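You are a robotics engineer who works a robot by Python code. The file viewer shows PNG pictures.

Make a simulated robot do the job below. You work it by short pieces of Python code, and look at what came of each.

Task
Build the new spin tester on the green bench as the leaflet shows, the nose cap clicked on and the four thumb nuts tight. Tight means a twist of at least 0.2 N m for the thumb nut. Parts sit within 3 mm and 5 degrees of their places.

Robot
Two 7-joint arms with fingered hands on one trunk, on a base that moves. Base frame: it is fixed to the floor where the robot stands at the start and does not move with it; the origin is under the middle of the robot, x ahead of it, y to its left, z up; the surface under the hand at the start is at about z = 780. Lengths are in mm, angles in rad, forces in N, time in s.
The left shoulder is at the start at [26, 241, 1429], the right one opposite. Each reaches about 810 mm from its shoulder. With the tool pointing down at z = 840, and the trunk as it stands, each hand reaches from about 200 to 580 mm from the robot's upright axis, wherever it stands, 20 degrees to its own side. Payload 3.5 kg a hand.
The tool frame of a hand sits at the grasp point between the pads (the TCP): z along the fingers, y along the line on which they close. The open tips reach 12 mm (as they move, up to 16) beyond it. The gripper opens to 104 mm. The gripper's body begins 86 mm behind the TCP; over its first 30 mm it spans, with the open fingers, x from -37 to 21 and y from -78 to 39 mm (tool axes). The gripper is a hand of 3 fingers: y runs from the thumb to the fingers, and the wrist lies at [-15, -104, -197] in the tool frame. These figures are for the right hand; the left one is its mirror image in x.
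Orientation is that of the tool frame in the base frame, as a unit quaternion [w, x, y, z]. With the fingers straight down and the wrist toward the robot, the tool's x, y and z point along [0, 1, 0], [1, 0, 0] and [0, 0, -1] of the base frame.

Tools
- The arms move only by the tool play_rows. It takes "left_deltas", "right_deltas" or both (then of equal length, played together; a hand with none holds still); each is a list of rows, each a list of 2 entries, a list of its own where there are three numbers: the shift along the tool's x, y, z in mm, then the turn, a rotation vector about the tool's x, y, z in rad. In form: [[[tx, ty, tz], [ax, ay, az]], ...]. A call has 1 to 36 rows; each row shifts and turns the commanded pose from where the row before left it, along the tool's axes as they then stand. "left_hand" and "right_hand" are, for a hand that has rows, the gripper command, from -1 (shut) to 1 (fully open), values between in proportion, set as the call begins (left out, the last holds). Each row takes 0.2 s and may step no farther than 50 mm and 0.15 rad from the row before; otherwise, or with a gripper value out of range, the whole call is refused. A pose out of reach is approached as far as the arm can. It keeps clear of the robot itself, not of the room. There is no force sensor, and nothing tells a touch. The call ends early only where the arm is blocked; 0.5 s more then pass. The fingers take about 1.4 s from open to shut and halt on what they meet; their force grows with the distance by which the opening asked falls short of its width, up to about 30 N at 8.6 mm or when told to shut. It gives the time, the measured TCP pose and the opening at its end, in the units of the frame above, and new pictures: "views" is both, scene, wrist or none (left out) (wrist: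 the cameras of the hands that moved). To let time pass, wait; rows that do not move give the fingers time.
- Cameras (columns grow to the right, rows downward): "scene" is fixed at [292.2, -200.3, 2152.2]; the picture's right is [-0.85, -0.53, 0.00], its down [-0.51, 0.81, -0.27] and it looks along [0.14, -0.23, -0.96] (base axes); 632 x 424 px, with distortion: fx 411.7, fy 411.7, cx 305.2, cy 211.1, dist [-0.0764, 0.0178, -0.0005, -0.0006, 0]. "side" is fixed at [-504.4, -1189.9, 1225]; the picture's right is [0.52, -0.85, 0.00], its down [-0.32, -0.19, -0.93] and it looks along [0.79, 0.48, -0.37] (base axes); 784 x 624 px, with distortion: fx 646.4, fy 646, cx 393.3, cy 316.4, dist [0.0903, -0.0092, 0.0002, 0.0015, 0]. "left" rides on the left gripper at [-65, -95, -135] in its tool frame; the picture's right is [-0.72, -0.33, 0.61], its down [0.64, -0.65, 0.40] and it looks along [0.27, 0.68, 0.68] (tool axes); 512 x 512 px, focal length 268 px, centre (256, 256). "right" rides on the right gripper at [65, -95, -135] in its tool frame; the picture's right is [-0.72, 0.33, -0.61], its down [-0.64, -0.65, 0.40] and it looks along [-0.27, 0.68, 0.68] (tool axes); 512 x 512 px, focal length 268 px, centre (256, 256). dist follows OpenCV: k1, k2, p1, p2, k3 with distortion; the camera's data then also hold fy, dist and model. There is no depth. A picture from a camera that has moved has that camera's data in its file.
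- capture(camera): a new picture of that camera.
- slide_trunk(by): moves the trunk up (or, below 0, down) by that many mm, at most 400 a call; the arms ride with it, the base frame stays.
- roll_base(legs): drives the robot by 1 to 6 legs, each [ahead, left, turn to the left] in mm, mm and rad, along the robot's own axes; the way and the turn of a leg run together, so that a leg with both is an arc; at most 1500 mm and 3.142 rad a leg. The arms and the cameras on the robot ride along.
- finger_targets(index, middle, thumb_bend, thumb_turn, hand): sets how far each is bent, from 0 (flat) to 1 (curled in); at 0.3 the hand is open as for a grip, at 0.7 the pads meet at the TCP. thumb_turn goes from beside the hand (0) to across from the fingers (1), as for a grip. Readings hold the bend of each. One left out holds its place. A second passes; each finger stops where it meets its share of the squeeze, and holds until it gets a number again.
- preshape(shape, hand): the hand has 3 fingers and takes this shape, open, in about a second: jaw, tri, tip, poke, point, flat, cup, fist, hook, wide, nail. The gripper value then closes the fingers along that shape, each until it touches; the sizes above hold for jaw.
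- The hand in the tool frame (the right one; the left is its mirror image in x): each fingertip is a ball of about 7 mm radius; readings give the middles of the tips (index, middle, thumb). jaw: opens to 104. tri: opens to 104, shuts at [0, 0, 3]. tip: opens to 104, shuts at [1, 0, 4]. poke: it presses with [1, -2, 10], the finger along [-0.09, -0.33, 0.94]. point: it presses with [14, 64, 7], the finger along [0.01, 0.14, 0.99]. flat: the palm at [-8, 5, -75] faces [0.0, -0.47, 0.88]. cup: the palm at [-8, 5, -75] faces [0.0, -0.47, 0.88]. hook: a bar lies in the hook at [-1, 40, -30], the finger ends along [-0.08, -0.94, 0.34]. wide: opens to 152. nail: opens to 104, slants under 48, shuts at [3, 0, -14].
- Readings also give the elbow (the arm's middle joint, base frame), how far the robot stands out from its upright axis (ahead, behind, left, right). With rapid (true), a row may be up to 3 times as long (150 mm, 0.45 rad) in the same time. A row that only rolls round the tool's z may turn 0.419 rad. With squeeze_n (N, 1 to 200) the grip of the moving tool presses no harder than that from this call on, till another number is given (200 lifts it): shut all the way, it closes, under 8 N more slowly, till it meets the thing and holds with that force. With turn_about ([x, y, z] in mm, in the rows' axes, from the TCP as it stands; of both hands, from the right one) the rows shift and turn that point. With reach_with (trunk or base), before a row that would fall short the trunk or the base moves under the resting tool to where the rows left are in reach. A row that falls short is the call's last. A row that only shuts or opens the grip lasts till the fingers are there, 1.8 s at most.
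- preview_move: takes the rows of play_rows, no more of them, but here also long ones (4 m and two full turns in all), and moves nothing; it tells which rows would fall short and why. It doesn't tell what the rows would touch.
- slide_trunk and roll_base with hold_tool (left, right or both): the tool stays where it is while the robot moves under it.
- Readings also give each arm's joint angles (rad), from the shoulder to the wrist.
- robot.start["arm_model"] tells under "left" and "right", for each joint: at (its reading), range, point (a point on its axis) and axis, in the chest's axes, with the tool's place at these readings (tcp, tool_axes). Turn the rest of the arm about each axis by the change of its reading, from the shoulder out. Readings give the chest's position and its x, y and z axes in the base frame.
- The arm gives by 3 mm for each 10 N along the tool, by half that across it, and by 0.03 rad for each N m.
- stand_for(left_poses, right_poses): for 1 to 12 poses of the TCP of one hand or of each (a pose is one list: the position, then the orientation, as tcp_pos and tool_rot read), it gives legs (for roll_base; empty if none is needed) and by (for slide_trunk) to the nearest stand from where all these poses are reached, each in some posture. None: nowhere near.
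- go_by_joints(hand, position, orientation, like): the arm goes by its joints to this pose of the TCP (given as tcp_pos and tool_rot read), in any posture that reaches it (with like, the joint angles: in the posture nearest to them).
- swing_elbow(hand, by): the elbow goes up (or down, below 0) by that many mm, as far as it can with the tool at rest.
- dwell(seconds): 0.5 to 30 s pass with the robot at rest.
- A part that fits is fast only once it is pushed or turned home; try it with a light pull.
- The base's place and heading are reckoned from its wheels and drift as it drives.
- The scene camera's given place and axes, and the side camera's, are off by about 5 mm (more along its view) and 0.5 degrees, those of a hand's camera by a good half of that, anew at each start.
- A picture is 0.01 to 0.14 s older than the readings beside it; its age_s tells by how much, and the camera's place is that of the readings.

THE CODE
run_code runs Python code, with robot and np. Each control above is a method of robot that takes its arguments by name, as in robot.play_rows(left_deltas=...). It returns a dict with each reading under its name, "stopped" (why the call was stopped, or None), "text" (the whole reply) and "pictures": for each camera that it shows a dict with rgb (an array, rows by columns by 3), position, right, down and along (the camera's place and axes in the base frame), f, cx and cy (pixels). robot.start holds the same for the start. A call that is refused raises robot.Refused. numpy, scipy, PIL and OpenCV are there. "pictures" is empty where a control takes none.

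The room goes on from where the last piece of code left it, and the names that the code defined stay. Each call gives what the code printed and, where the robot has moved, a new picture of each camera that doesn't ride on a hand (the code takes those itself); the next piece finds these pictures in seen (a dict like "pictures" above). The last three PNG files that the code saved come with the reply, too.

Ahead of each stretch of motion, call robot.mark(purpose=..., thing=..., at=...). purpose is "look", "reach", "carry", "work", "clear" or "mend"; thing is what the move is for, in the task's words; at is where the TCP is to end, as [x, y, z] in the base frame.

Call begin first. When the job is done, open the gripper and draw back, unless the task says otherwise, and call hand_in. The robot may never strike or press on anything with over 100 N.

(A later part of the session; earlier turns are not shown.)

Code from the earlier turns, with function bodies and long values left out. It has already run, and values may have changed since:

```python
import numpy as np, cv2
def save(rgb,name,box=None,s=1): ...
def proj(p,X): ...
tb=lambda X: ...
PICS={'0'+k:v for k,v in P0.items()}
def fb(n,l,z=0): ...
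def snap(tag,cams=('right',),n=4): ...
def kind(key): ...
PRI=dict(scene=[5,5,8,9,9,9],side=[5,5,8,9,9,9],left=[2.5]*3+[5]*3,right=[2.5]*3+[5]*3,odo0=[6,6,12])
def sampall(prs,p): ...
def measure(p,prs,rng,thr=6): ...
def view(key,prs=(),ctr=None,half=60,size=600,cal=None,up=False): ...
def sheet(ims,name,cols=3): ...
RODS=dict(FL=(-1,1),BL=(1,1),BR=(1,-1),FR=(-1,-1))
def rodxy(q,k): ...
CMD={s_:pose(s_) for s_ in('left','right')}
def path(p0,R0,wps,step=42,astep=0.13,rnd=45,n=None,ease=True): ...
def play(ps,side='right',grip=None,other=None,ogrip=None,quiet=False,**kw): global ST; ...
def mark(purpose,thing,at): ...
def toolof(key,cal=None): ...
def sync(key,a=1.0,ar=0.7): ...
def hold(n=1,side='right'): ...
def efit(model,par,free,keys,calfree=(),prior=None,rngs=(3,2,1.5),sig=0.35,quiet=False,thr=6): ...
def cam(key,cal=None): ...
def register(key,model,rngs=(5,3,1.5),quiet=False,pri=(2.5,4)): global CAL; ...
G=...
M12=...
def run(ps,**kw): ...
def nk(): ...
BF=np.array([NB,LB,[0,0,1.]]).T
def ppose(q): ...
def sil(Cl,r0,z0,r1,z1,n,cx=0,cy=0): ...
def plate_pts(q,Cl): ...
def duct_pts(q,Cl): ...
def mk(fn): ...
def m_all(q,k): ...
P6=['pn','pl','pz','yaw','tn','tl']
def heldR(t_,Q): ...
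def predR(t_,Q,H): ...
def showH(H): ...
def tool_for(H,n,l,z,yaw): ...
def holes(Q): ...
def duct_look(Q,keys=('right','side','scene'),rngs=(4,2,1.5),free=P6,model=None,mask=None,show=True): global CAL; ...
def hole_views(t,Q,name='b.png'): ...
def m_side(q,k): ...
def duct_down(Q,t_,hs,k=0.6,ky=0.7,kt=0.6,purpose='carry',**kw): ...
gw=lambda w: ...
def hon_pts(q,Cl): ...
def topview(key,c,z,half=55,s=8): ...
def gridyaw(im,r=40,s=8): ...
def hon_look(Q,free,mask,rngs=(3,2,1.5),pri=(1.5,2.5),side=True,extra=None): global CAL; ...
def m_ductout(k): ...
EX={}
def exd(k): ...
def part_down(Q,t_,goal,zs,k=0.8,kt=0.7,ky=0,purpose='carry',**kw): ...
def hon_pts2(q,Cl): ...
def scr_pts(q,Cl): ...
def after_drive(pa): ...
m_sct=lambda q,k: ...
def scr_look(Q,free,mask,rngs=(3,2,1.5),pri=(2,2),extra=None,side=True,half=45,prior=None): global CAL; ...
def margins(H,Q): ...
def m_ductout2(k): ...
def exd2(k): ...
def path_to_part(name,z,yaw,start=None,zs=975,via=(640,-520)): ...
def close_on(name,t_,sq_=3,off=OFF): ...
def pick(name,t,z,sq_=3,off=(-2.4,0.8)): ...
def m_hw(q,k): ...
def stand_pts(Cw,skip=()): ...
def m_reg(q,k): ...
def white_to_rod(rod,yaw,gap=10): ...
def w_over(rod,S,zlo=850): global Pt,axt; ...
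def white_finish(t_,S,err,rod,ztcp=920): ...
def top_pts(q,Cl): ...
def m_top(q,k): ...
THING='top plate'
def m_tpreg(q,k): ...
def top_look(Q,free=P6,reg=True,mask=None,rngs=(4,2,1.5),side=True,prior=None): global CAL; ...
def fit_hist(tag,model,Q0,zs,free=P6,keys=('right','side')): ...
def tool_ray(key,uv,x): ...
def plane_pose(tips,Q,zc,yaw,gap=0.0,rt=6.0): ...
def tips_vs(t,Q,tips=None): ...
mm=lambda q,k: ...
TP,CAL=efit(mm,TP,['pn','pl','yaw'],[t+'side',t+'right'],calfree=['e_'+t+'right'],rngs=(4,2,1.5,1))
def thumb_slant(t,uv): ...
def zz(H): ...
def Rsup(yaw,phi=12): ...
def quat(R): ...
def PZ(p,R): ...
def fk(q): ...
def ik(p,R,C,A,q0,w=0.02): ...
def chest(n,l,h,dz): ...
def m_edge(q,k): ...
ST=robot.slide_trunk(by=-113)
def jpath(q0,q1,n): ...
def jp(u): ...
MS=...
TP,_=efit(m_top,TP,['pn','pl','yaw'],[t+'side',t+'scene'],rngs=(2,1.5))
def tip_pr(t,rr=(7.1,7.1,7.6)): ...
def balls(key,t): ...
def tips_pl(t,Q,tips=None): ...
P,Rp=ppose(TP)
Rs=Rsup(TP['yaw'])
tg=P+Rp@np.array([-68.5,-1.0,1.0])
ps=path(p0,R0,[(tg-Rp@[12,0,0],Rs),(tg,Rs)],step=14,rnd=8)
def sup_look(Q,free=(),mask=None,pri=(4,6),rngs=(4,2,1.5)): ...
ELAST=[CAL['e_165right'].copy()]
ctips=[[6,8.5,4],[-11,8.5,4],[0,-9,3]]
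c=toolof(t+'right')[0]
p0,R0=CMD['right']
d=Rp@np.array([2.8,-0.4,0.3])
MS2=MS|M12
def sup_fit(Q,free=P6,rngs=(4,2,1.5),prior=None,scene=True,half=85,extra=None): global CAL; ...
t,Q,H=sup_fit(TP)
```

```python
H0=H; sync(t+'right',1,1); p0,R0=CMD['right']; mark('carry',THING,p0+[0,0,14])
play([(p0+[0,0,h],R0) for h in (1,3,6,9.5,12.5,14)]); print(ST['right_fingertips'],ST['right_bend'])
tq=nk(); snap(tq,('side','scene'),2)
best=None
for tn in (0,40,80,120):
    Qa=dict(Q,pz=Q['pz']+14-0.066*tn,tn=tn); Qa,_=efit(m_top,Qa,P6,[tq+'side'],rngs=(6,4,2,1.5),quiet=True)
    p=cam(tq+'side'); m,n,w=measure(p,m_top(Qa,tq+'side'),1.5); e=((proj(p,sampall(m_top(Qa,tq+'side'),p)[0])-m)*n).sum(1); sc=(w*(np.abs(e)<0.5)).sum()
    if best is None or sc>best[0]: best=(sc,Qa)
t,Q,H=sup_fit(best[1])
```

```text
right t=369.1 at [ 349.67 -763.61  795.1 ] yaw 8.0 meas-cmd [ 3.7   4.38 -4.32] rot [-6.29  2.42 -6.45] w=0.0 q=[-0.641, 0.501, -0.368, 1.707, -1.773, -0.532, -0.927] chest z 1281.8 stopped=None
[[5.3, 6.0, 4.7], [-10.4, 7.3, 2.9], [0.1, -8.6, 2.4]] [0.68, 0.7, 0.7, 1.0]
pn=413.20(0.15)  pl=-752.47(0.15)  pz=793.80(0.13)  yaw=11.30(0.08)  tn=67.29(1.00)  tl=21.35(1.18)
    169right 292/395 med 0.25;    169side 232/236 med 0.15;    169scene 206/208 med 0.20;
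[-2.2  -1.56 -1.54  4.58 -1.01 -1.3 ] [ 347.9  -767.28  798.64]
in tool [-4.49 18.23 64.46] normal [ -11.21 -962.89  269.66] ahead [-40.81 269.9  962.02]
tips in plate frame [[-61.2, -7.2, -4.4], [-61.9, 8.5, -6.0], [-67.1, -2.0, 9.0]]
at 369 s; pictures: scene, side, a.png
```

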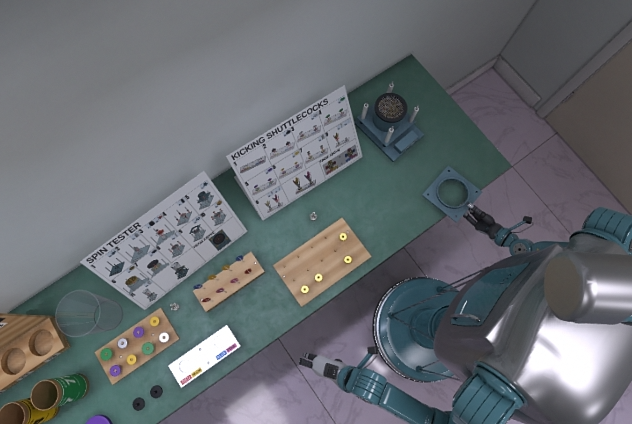

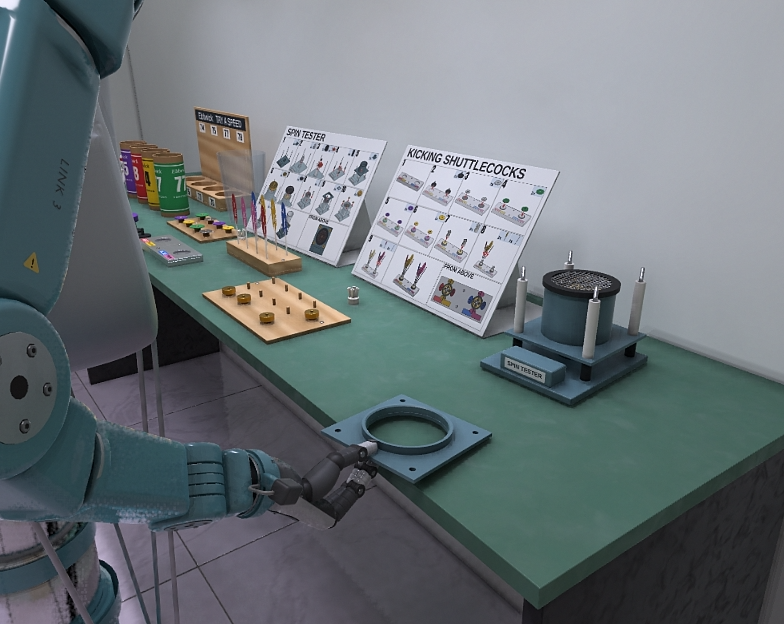

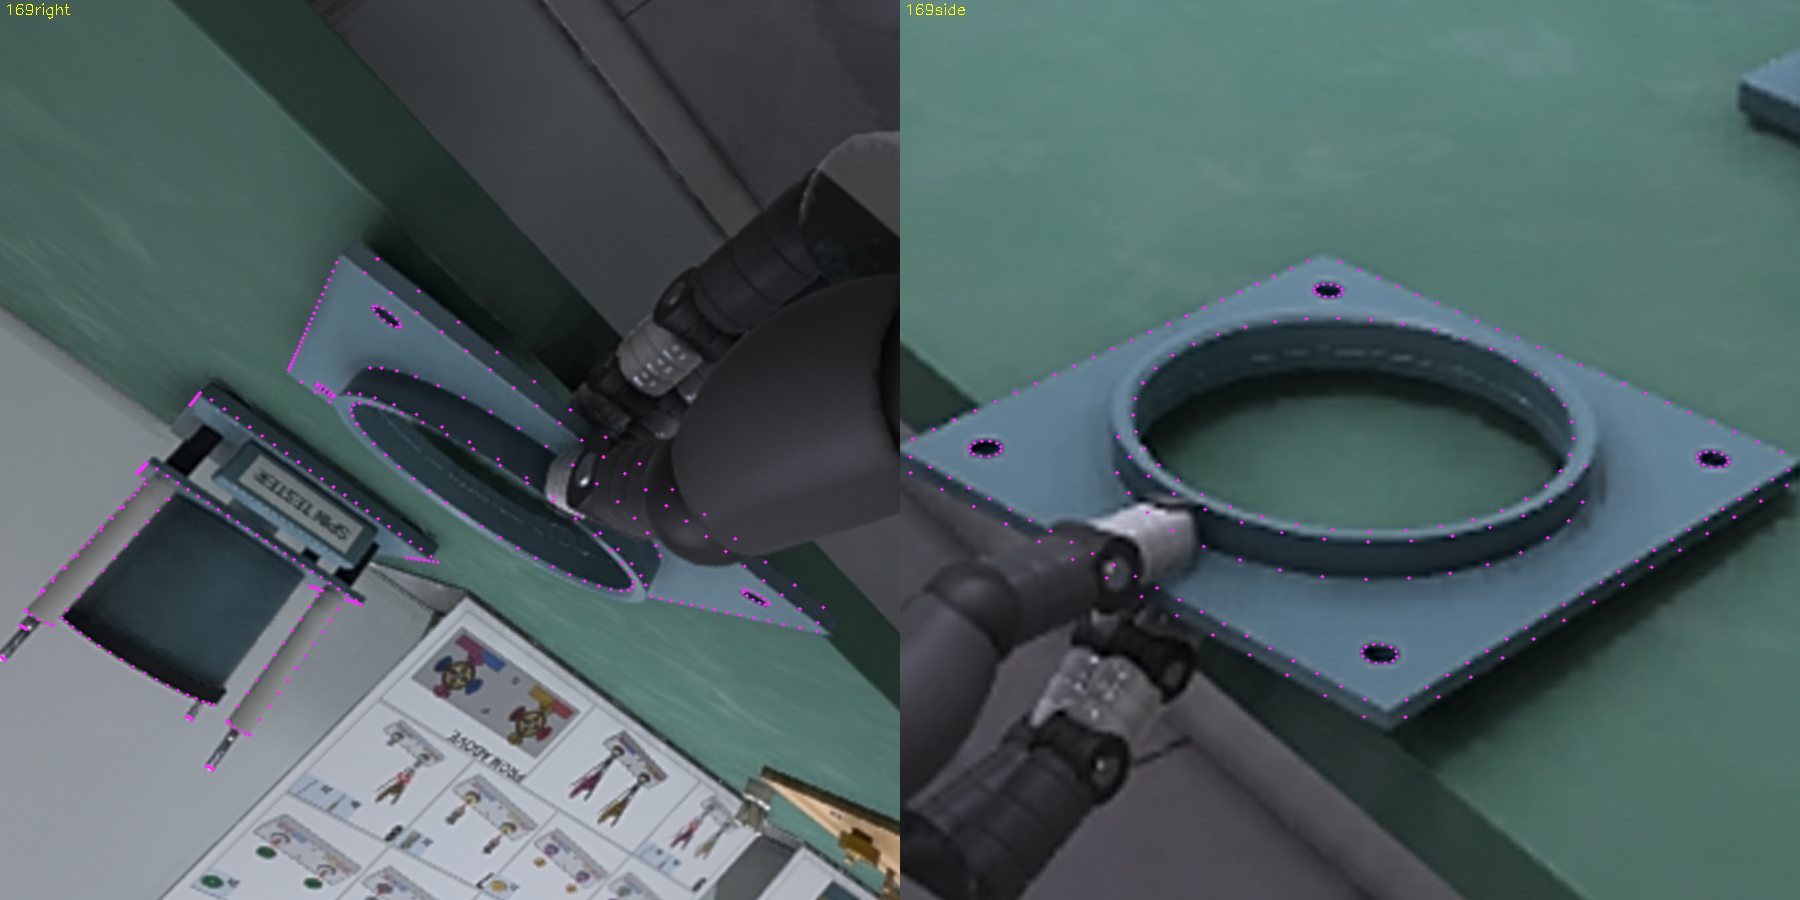

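```python
H1=H; sync(t+'right',1,1); p0,R0=CMD['right']
p1,R1=tool_for(H,Q['pn'],Q['pl'],803,9.0)
mark('carry',THING,p1); run(path(p0,R0,[(p1,R1)],n=8)); print(ST['right_fingertips'],ST['right_bend'])
t,Q,H=sup_fit(dict(Q,pz=803,tn=0,tl=0,yaw=9.0),rngs=(6,4,2,1.5))
```

```text
right t=370.9 at [ 348.97 -761.41  799.1 ] yaw 7.2 meas-cmd [ 1.78  3.29 -4.02] rot [-5.95 -0.35 -8.84] w=0.0 q=[-0.613, 0.478, -0.41, 1.658, -1.859, -0.639, -0.836] chest z 1281.8 stopped=None
[[6.1, 5.0, 5.4], [-10.9, 8.5, 4.0], [-0.2, -8.8, 3.3]] [0.7, 0.7, 0.7, 1.0]
pn=412.69(0.14)  pl=-756.65(0.15)  pz=804.20(0.12)  yaw=5.99(0.08)  tn=-20.35(1.01)  tl=84.16(1.20)
    170right 287/379 med 0.27;    170side 229/236 med 0.14;    170scene 205/208 med 0.14;
[-3.61 -2.46  1.01  4.83 -0.6  -1.84] [ 347.63 -765.37  803.23]
in tool [-1.37 16.95 63.41] normal [ -94.4  -960.8   260.69] ahead [  7.34 261.18 965.26]
tips in plate frame [[-59.1, -7.5, -4.3], [-59.6, 9.7, -6.5], [-64.7, -2.5, 9.0]]
at 371 s; pictures: scene, side, a.png
```

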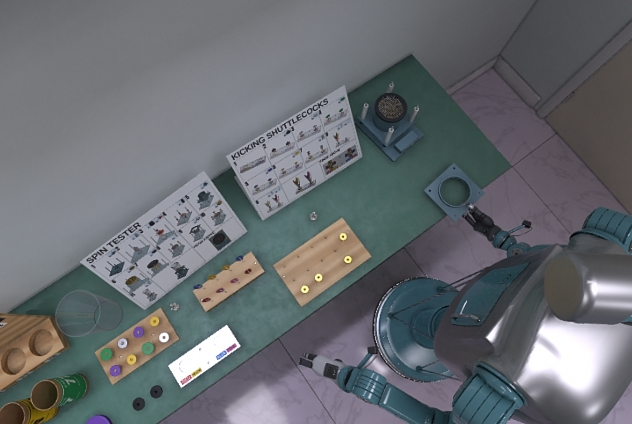

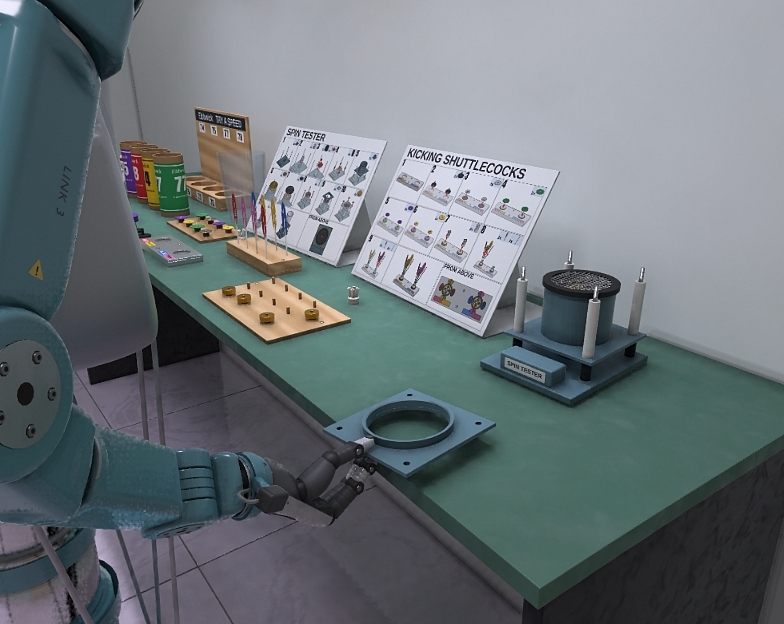

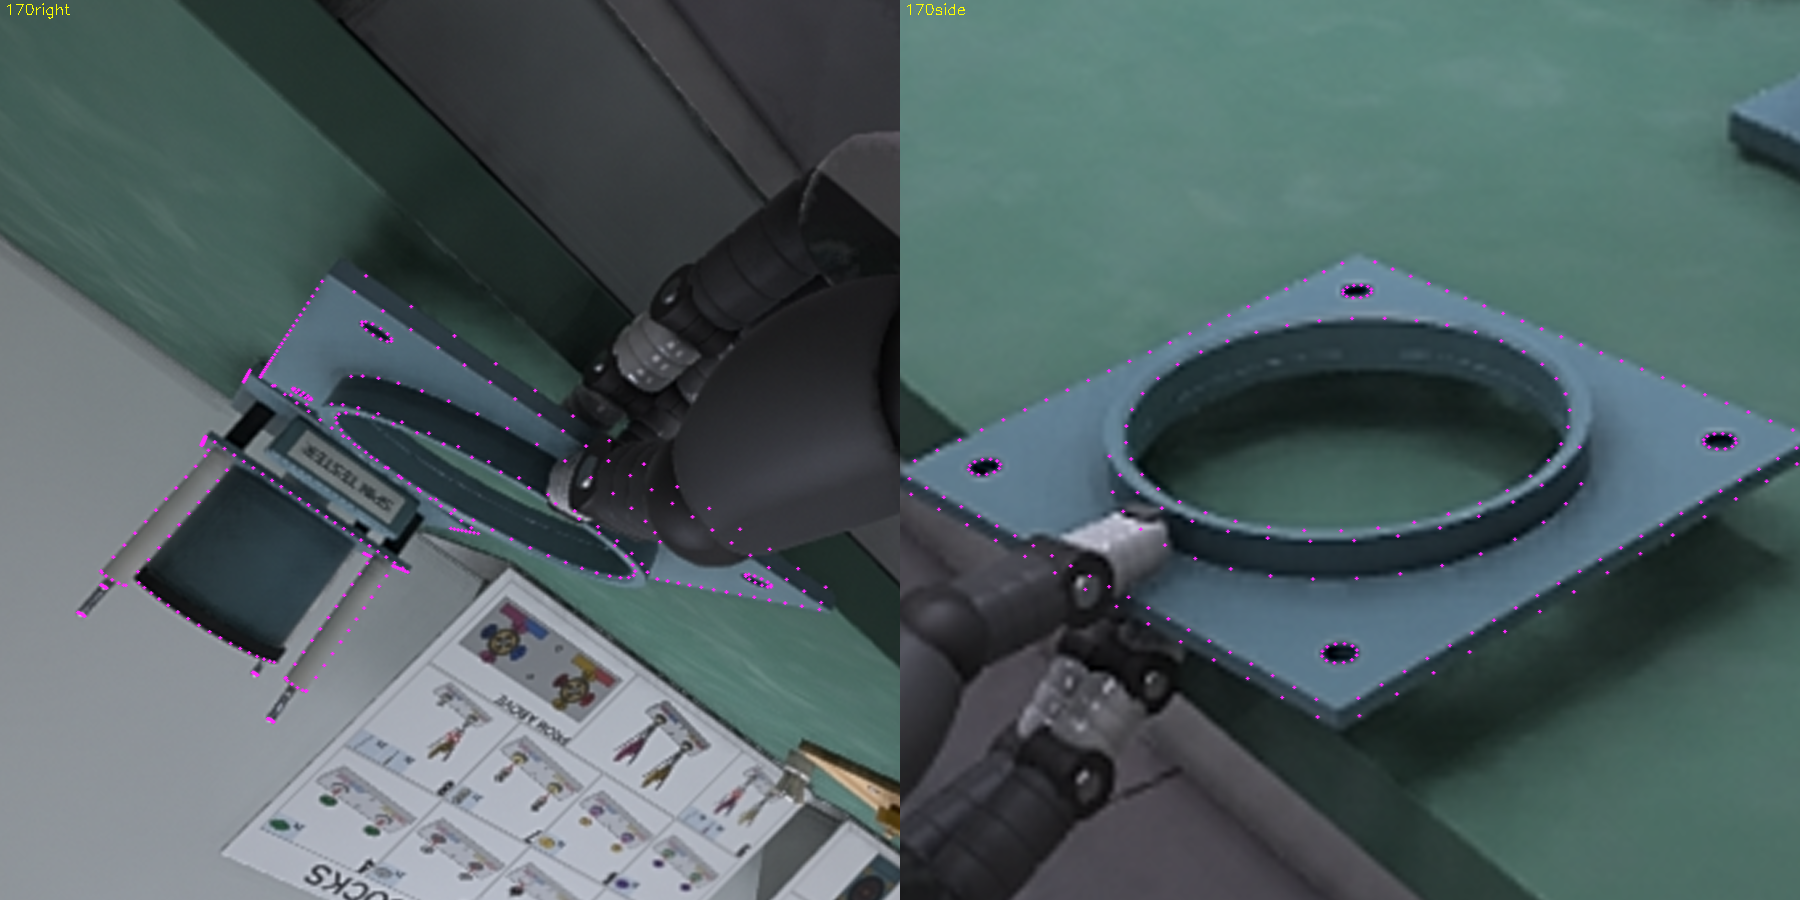

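```python
H1=H; sync(t+'right',1,1); p0,R0=CMD['right']
p1,R1=tool_for(H,Q['pn'],Q['pl'],808,5.8)
mark('carry',THING,p1); run(path(p0,R0,[(p1,R1)],n=8)); print(ST['right_fingertips'],ST['right_bend'])
t,Q,H=sup_fit(dict(Q,pz=808,tn=0,tl=0,yaw=5.8),rngs=(6,4,2,1.5))
```

```text
right t=372.8 at [ 346.97 -761.05  803.3 ] yaw 24.1 meas-cmd [-0.62  4.04 -4.32] rot [-2.94 -6.08 -4.62] w=0.0 q=[-0.62, 0.506, -0.422, 1.686, -1.845, -0.628, -0.759] chest z 1281.8 stopped=None
[[7.3, 5.4, 3.8], [-10.9, 8.5, 4.0], [-0.2, -8.8, 3.3]] [0.7, 0.7, 0.7, 1.0]
pn=413.23(0.14)  pl=-756.73(0.15)  pz=807.53(0.12)  yaw=5.51(0.08)  tn=-1.41(1.04)  tl=0.23(1.22)
    171right 284/393 med 0.19;    171side 232/236 med 0.12;    171scene 218/222 med 0.15;
[-2.45 -1.18 -0.24  3.36 -3.25 -0.53] [ 347.45 -764.74  807.28]
in tool [-0.62 17.61 63.88] normal [ -92.51 -959.51  266.06] ahead [ 15.68 265.77 963.91]
tips in plate frame [[-61.0, -8.5, -5.0], [-60.3, 10.0, -6.2], [-65.4, -2.3, 9.2]]
at 373 s; pictures: scene, side, a.png
```

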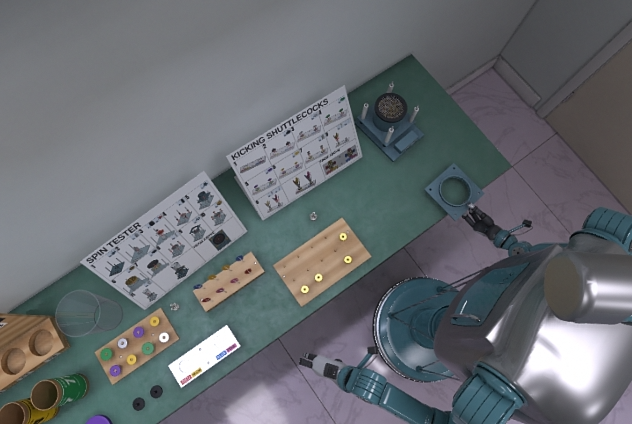

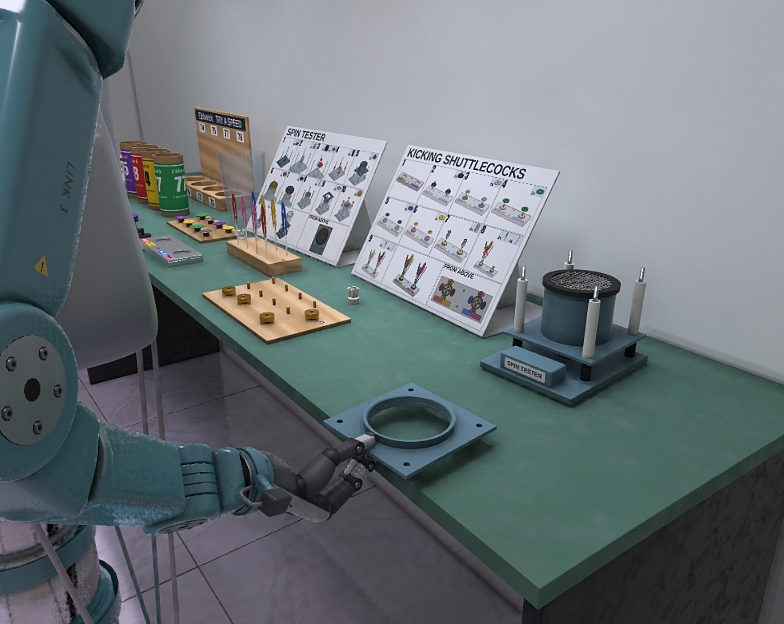

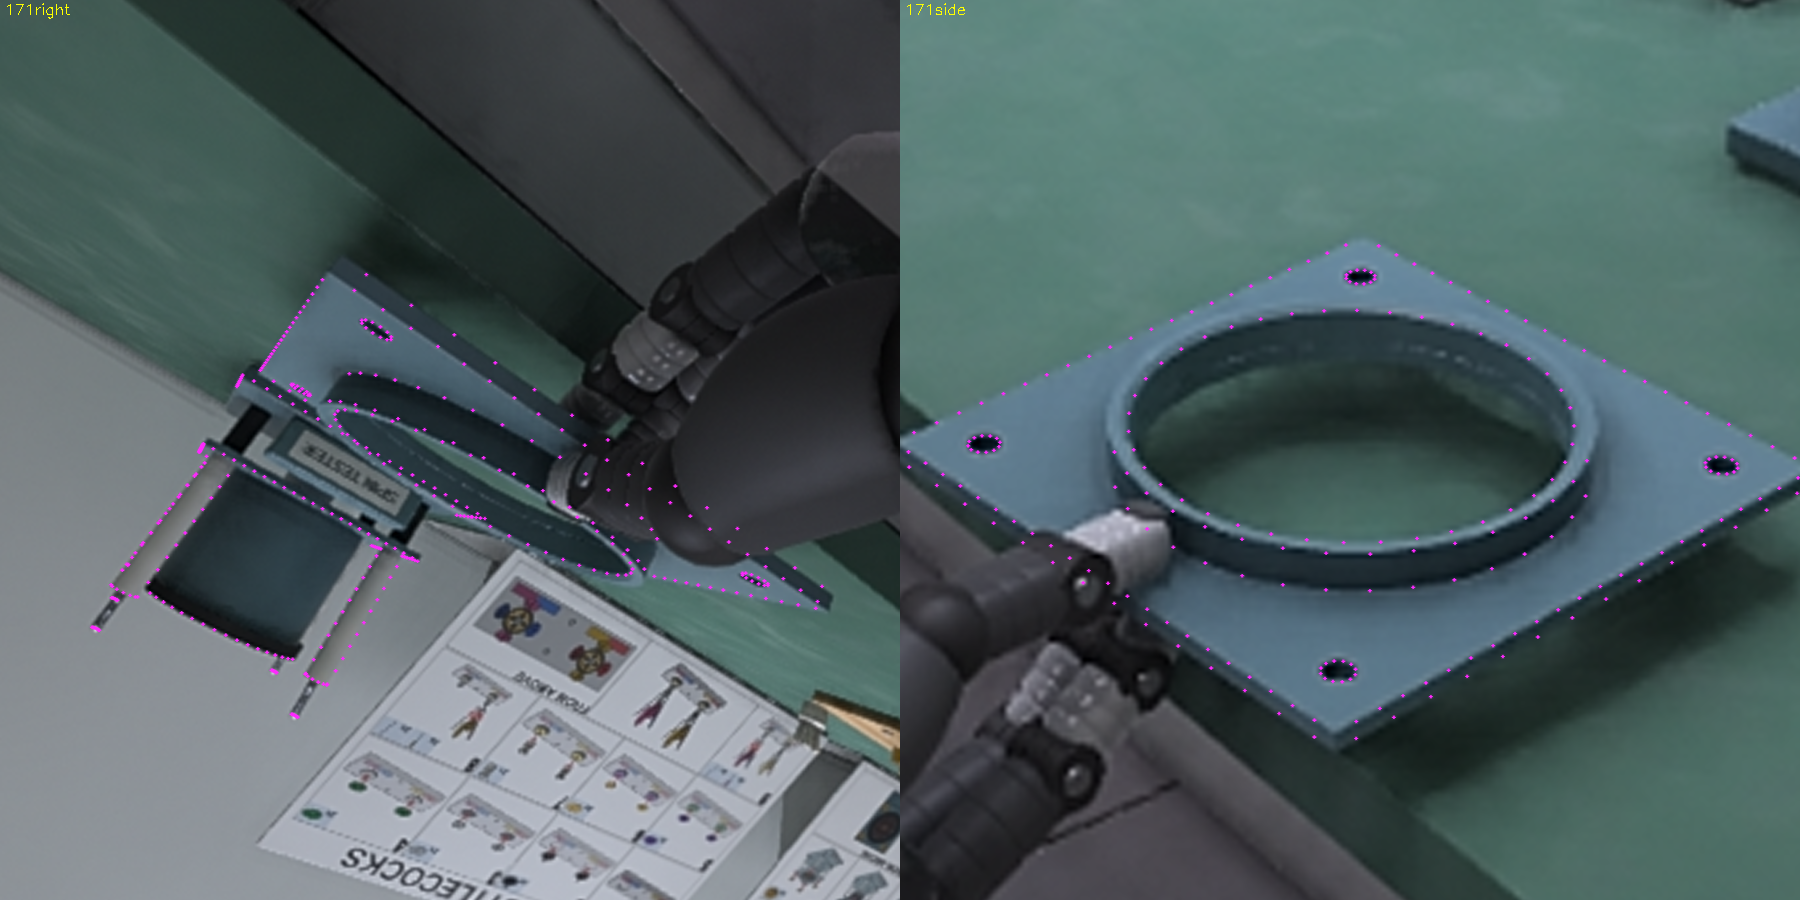

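```python
H1=H; sync(t+'right',1,1); p0,R0=CMD['right']
wp=[tool_for(H,*a) for a in ((418,-756,905,5.6),(540,-745,966,5.75),(745,-726.5,964,5.75),(756.5,-725.4,952,5.75))]
ps=path(p0,R0,wp,step=30,rnd=55); pe,Re=wp[-1]
ps=[(p0+[0,0,4],R0)]+ps+[(pe-[0,0,1.5],Re),(pe-[0,0,2],Re)]
for p,R in ps:
    c=tb(p+R@H[0]); print((round(c[0]),round(c[2])),end=' ')
    assert c[2]>946 or c[0]<595
    assert c[2]>875 or c[0]<440
mark('carry',THING,ps[-1][0]); run(ps); print(ST['right_fingertips'],ST['right_bend'])
```

```text
(413, 812) (414, 822) (415, 850) (419, 878) (433, 903) (454, 922) (479, 935) (504, 948) (531, 957) (559, 963) (587, 965) (615, 965) (644, 965) (672, 965) (700, 964) (729, 963) (749, 959) (756, 952) (756, 950) (756, 950) right t=377.1 at [ 693.01 -731.85  942.2 ] yaw 24.2 meas-cmd [ 2.25  1.83 -7.64] rot [-2.37  1.37 -9.6 ] w=0.0 q=[0.363, 0.634, -0.571, 1.515, -0.302, -0.524, -1.936] chest z 1281.8 stopped=None
[[6.4, 5.8, 5.0], [-10.9, 8.5, 4.0], [-0.2, -7.3, 4.2]] [0.69, 0.7, 0.7, 1.0]
at 377 s; pictures: scene, side
```

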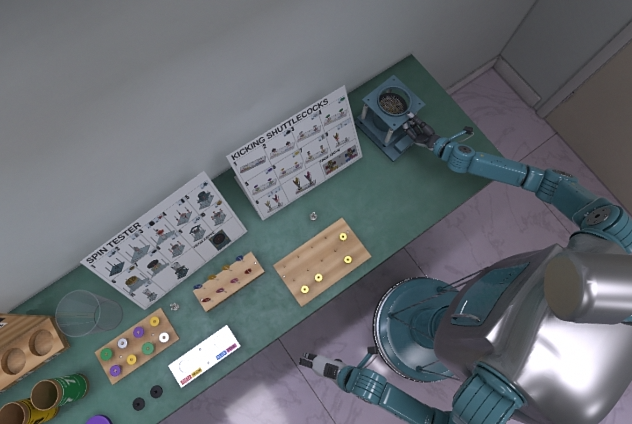

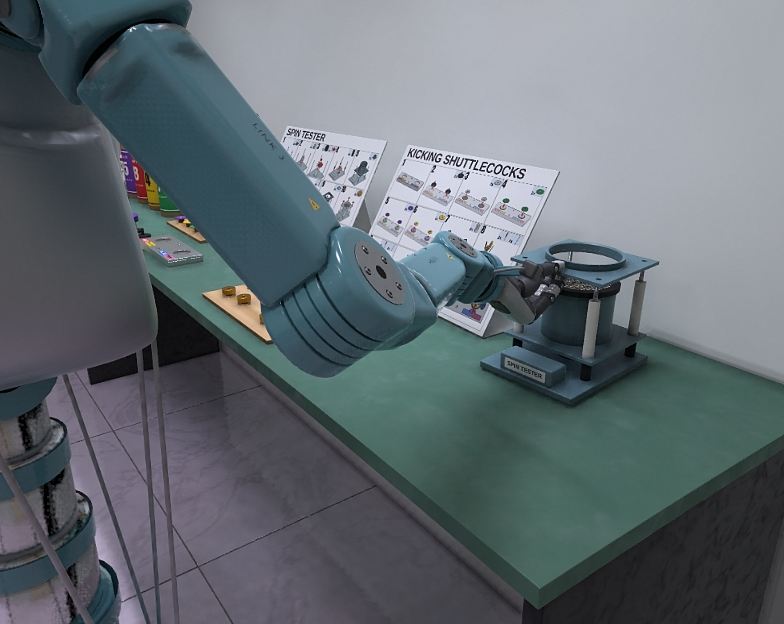

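```python
t=sup_look(Q,mask=MS2); Qa=predR(t,Q,H); print({k:round(float(Qa[k]),1) for k in P6})
Qa,_=efit(m_top,Qa,P6,[t+'side',t+'scene'],rngs=(6,4,2,1.5)); holes(Qa); c=ppose(Qa)[0]
rr=[('c',*rodxy(G,k),G['rz'],2.0,'all',12) for k in RODS]
sheet([view(t+'right',m_top(Qa,t+'right')+rr,ctr=(190,290),half=190,size=900),view(t+'side',m_top(Qa,t+'side')+rr,ctr=c,half=85,size=900)],'a.png')
save(view(t+'scene',m_top(Qa,t+'scene')+rr,ctr=c,half=42,size=900),'b.png')
```

```text
{'pn': 756.8, 'pl': -726.5, 'pz': 945.9, 'yaw': 5.6, 'tn': 3.6, 'tl': 0.3}
pn=756.63(0.21)  pl=-727.20(0.17)  pz=945.75(0.11)  yaw=5.80(0.16)  tn=-0.48(1.65)  tl=-29.22(1.57)
    172side 202/208 med 0.22;    172scene 222/222 med 0.21;
FL hole-rod [-0.55 -1.9   9.51]
BL hole-rod [-0.57 -1.8   9.92]
BR hole-rod [-0.47 -1.74  6.44]
FR hole-rod [-0.45 -1.83  6.04]
at 377 s; pictures: a.png, b.png
```

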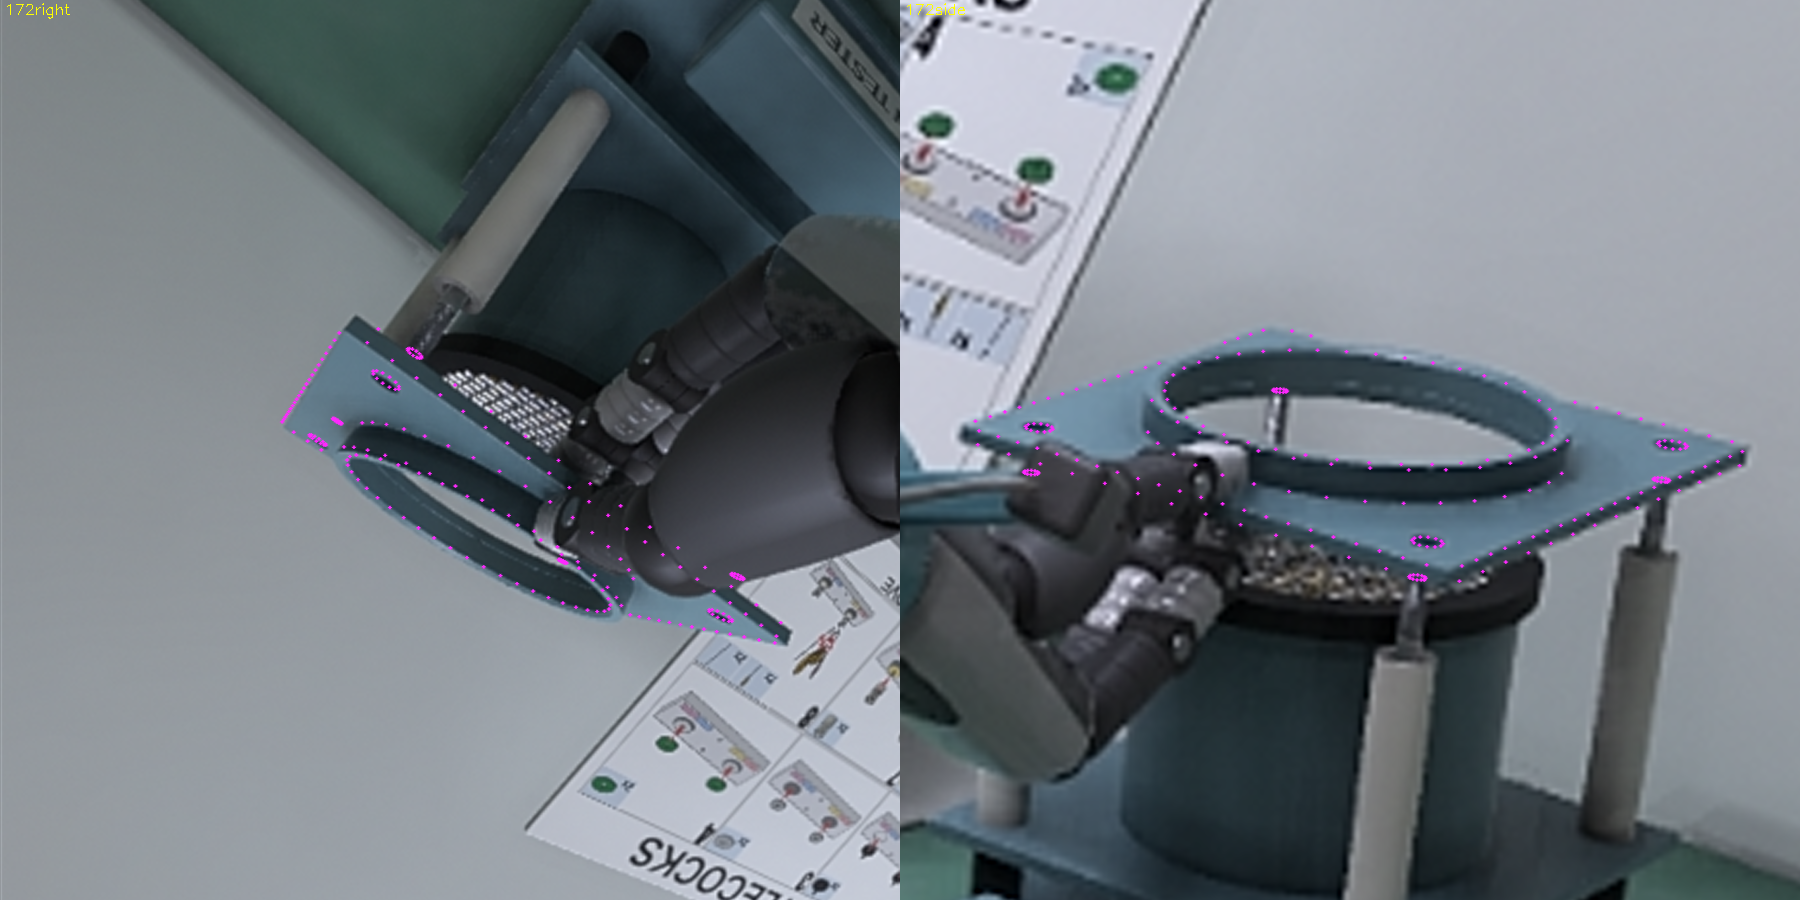

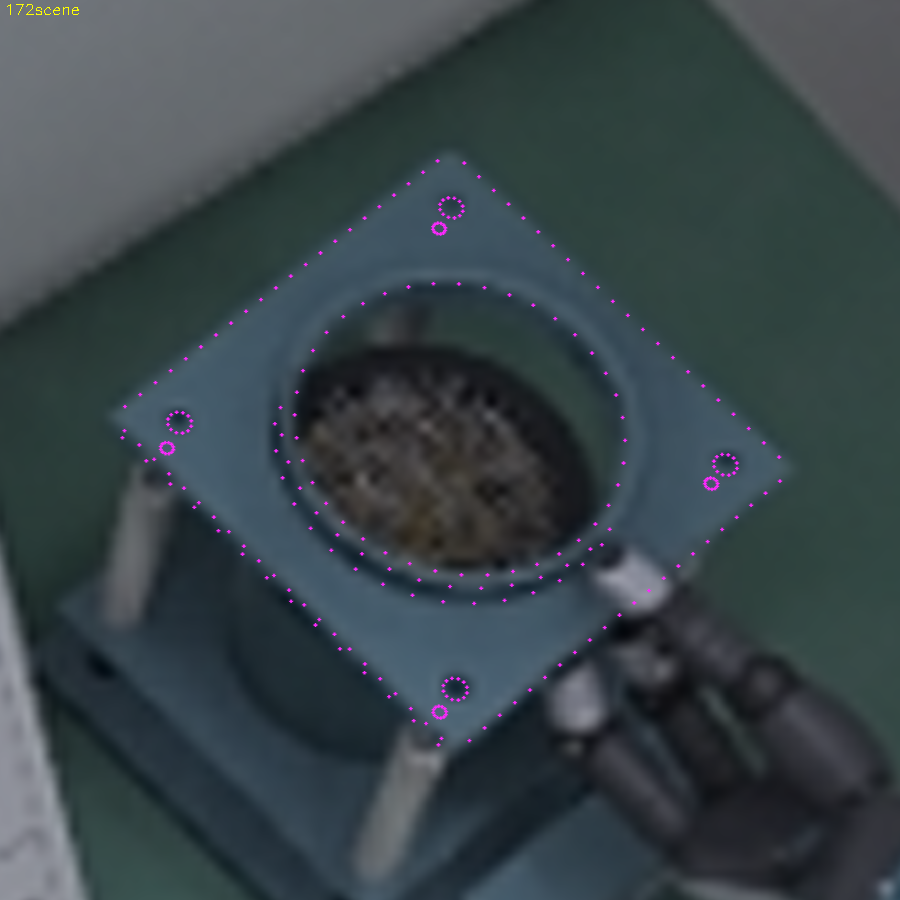

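```python
def reg_under(Q,k):
    if ('ru',k) not in EX:
        C=cam(k)['position']; (_,X,T),=stand_pts(C); P,Rp=ppose(Q); Xl=(X-P)@Rp; Cl=Rp.T@(C-P); v=np.ones(len(X),bool)
        for z in (0,4,8,13):
            s=(z-Xl[:,2])/(Cl[2]-Xl[:,2]); Y=Xl+s[:,None]*(Cl-Xl); r=np.hypot(Y[:,0],Y[:,1])
            v&=~((s>0)&(s<1)&((np.abs(Y[:,:2]).max(1)<78) if z<5 else (r<58))&(r>44))
        Pl=(X-fb(G['sn'],G['sl']))@BF; v&=~((X[:,2]<800)&(Pl[:,0]<-100))
        EX['ru',k]=[('p',X[v],T[v])]
    return EX['ru',k]
def over_fit(Q,t=None,rngs=(5,3,2,1.5),pred=None):
    global CAL
    if t is None: t=sup_look(Q,mask=MS2)
    Q,_=efit(m_top,Q,P6,[t+'side',t+'scene'],rngs=rngs,quiet=True); Q0=dict(Q)
    m=lambda q,k:m_top(q,k)+(reg_under(Q0,k) if kind(k)=='right' else [])
    _,CAL=efit(m,Q,[],[t+'right'],calfree=['e_'+t+'right'],rngs=(5,3,2),quiet=True)
    Q,CAL=efit(m,Q,P6,[t+'right',t+'side',t+'scene'],calfree=['e_'+t+'right'],rngs=(2,1.5,1)); ELAST[0]=CAL['e_'+t+'right'].copy()
    H=heldR(t,Q); print(ELAST[0],tb(toolof(t+'right')[0])); print('in tool',H[0],'normal',H[1][:,2]*1000,'ahead',H[1][:,0]*1000); tips_pl(t,Q); holes(Q); c=ppose(Q)[0]
    sheet([view(t+'right',m(Q,t+'right'),ctr=(210,270),half=170,size=900),view(t+'side',m(Q,t+'side')+reg_under(Q0,t+'side'),ctr=c-[0,0,15],half=85,size=900)],'a.png')
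    return t,Q,H
t,Q,H=over_fit(Qa,t)
```

```text
pn=756.60(0.21)  pl=-727.26(0.13)  pz=945.75(0.10)  yaw=5.88(0.11)  tn=-0.54(1.49)  tl=-28.71(1.37)
    172right 184/354 med 0.24;    172side 200/208 med 0.21;    172scene 219/222 med 0.20;
[-1.17 -1.22 -1.83  0.3   0.65 -5.83] [ 689.49 -735.22  945.99]
in tool [-0.82 18.02 65.13] normal [ -66.18 -963.87  258.03] ahead [  2.6  258.43 966.03]
tips in plate frame [[-61.2, -7.1, -4.2], [-61.5, 10.3, -5.9], [-65.4, -1.4, 8.6]]
FL hole-rod [-0.65 -2.05  9.47]
BL hole-rod [-0.69 -1.79  9.89]
BR hole-rod [-0.42 -1.7   6.48]
FR hole-rod [-0.38 -1.97  6.06]
at 377 s; pictures: a.png
```

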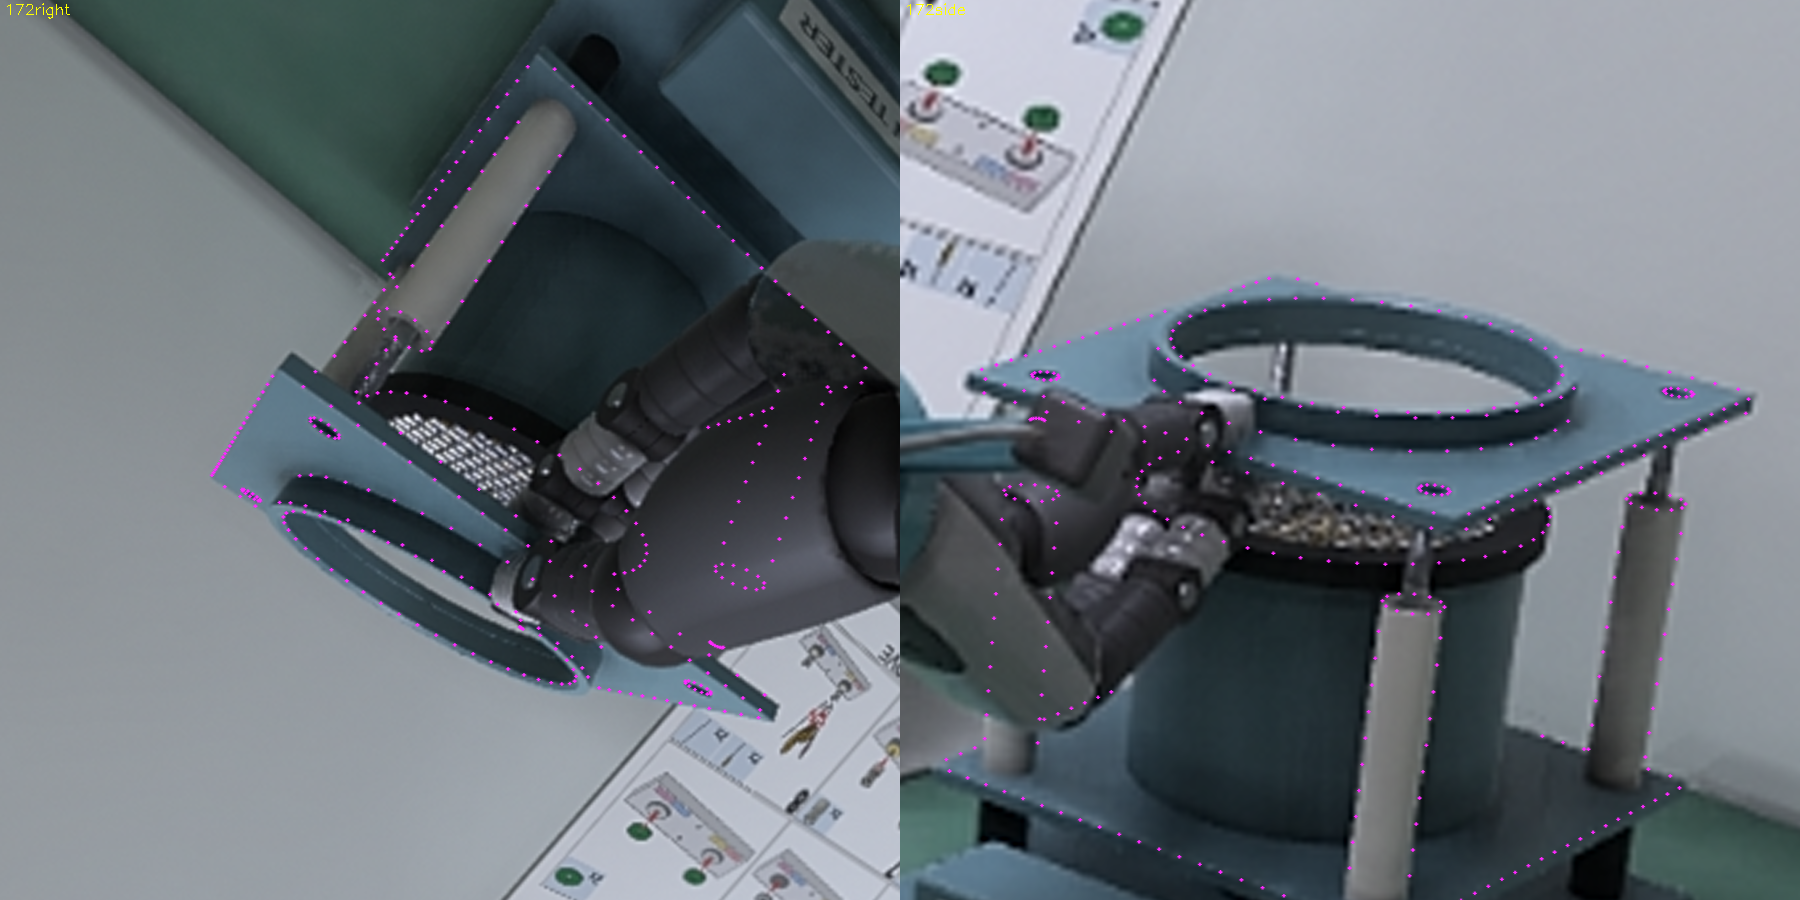

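```python
goal=(G['sn'],G['sl'],G['syaw'])
def part_to(Q,t_,goal,zs,k=0.8,kt=0.8,ky=0.7,purpose='carry',nb=2,**kw):
    """like part_down, the correction blended in over the first rows"""
    sync(t_+'right',1,1); p0,R0=CMD['right']; P,Rp=ppose(Q); ps=[]
    for i,z in enumerate(zs):
        f=min(1,(i+1)/nb)
        Q1=dict(Q,pz=z,pn=Q['pn']+f*k*(goal[0]-Q['pn']),pl=Q['pl']+f*k*(goal[1]-Q['pl']),tn=Q['tn']*(1-f*kt),tl=Q['tl']*(1-f*kt),yaw=Q['yaw']+f*ky*(goal[2]-Q['yaw']))
        P1,R1=ppose(Q1); Z=R1@Rp.T; ps.append((P1+Z@(p0-P),Z@R0))
    mark(purpose,THING,ps[-1][0]); run(ps,**kw); print(ST['right_fingertips']); return Q1
Qa=part_to(Q,t,goal,(945,944,942.8,941.8,941.5),k=0.75,nb=3)
t,Q,H=over_fit(Qa)
```

```text
right t=378.3 at [ 691.52 -731.93  939.4 ] yaw 20.6 meas-cmd [ 1.65  1.77 -2.56] rot [-1.03 -2.39  0.82] w=0.0 q=[0.368, 0.628, -0.578, 1.501, -0.314, -0.527, -1.943] chest z 1281.8 stopped=None
[[4.7, 5.4, 5.0], [-10.9, 7.7, 2.6], [-0.3, -9.2, 3.2]]
pn=757.18(0.20)  pl=-725.20(0.13)  pz=942.37(0.11)  yaw=7.14(0.11)  tn=6.14(1.46)  tl=-19.00(1.42)
    173right 179/335 med 0.25;    173side 196/210 med 0.22;    173scene 220/222 med 0.19;
[ 0.   -0.99 -1.21  1.88  0.38 -3.27] [ 690.02 -734.94  943.2 ]
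in tool [-2.5  18.61 65.22] normal [ -55.14 -963.08  263.5 ] ahead [-18.19 264.82 964.13]
tips in plate frame [[-61.7, -5.9, -3.5], [-63.1, 9.9, -5.5], [-67.2, -1.6, 10.3]]
FL hole-rod [-1.23 -1.44  6.  ]
BL hole-rod [-1.56  1.45  5.56]
BR hole-rod [1.31 1.8  3.21]
FR hole-rod [ 1.64 -1.08  3.66]
at 378 s; pictures: scene, side, a.png
```

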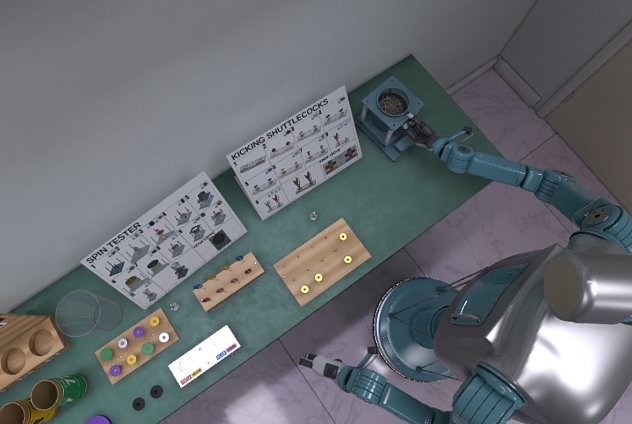

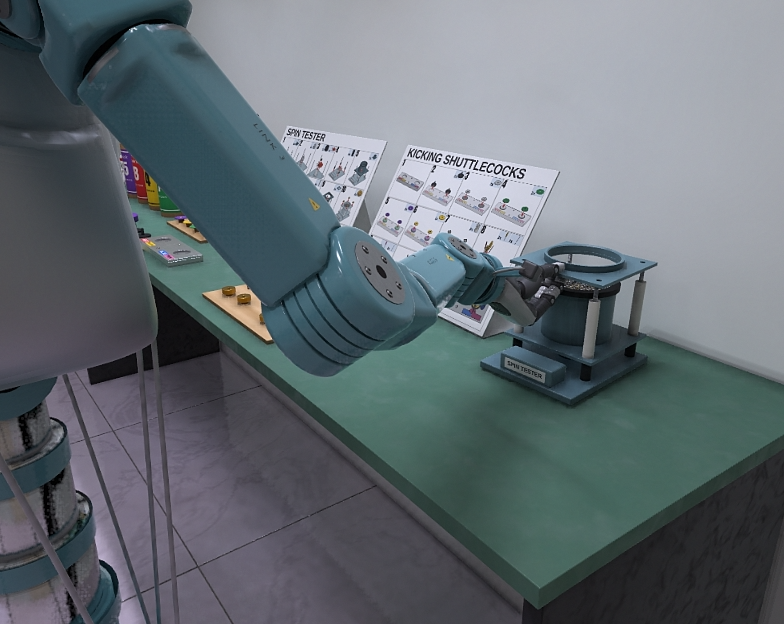

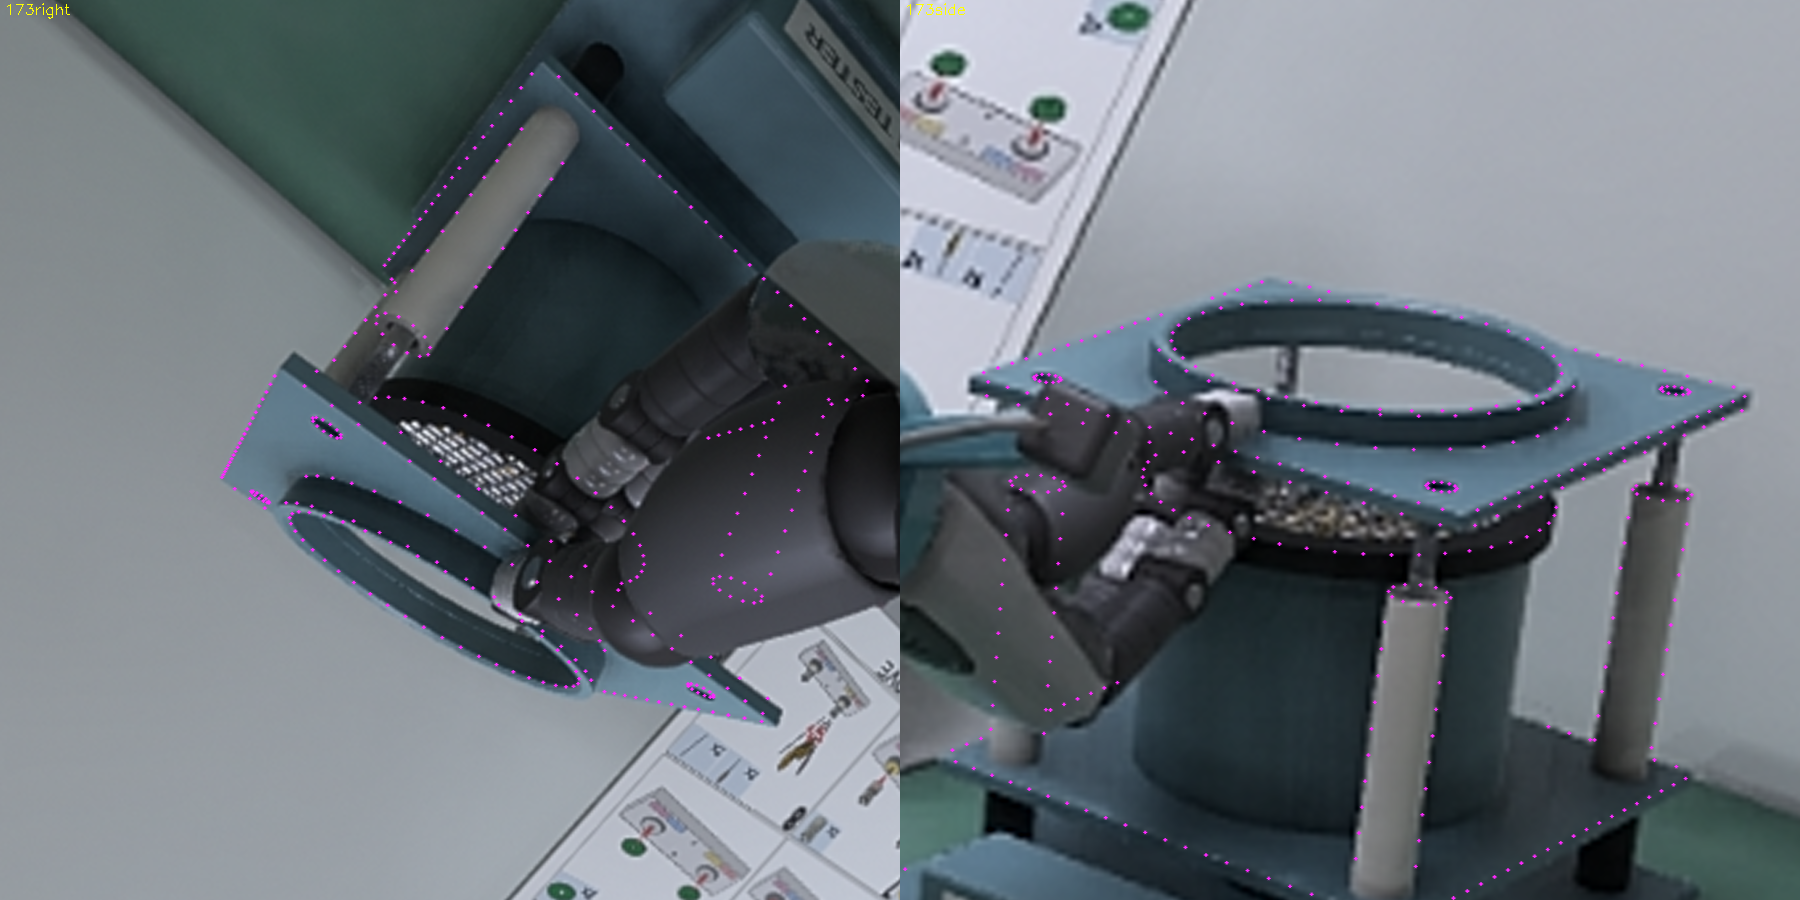

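```python
Qa=part_to(Q,t,goal,(942,941.2,940.2,939.4),k=0.7,kt=0.9,ky=0.9,nb=2)
t,Q,H=over_fit(Qa)
```

```text
right t=379.4 at [ 691.64 -730.91  935.4 ] yaw 16.0 meas-cmd [ 1.85  2.68 -4.63] rot [-3.92 -2.78  5.48] w=0.0 q=[0.36, 0.59, -0.557, 1.48, -0.363, -0.534, -1.95] chest z 1283.5 stopped=None
[[4.6, 6.7, 3.9], [-11.1, 7.4, 3.9], [-0.9, -9.0, 2.7]]
pn=756.73(0.21)  pl=-726.02(0.13)  pz=938.22(0.11)  yaw=4.61(0.11)  tn=4.15(1.46)  tl=8.56(1.47)
    174right 172/329 med 0.25;    174side 193/210 med 0.23;    174scene 220/222 med 0.19;
[-1.03 -2.15 -0.75  1.34  2.18 -5.69] [ 689.74 -733.23  938.95]
in tool [-1.28 18.69 64.72] normal [ -65.17 -960.61  270.14] ahead [  7.41 270.24 962.76]
tips in plate frame [[-61.8, -6.0, -5.3], [-61.7, 9.7, -4.9], [-67.2, -1.5, 9.8]]
FL hole-rod [0.67 0.66 0.25]
BL hole-rod [ 0.88 -1.73 -0.33]
BR hole-rod [-1.5  -1.93  0.65]
FR hole-rod [-1.71  0.45  1.23]
at 379 s; pictures: scene, side, a.png
```

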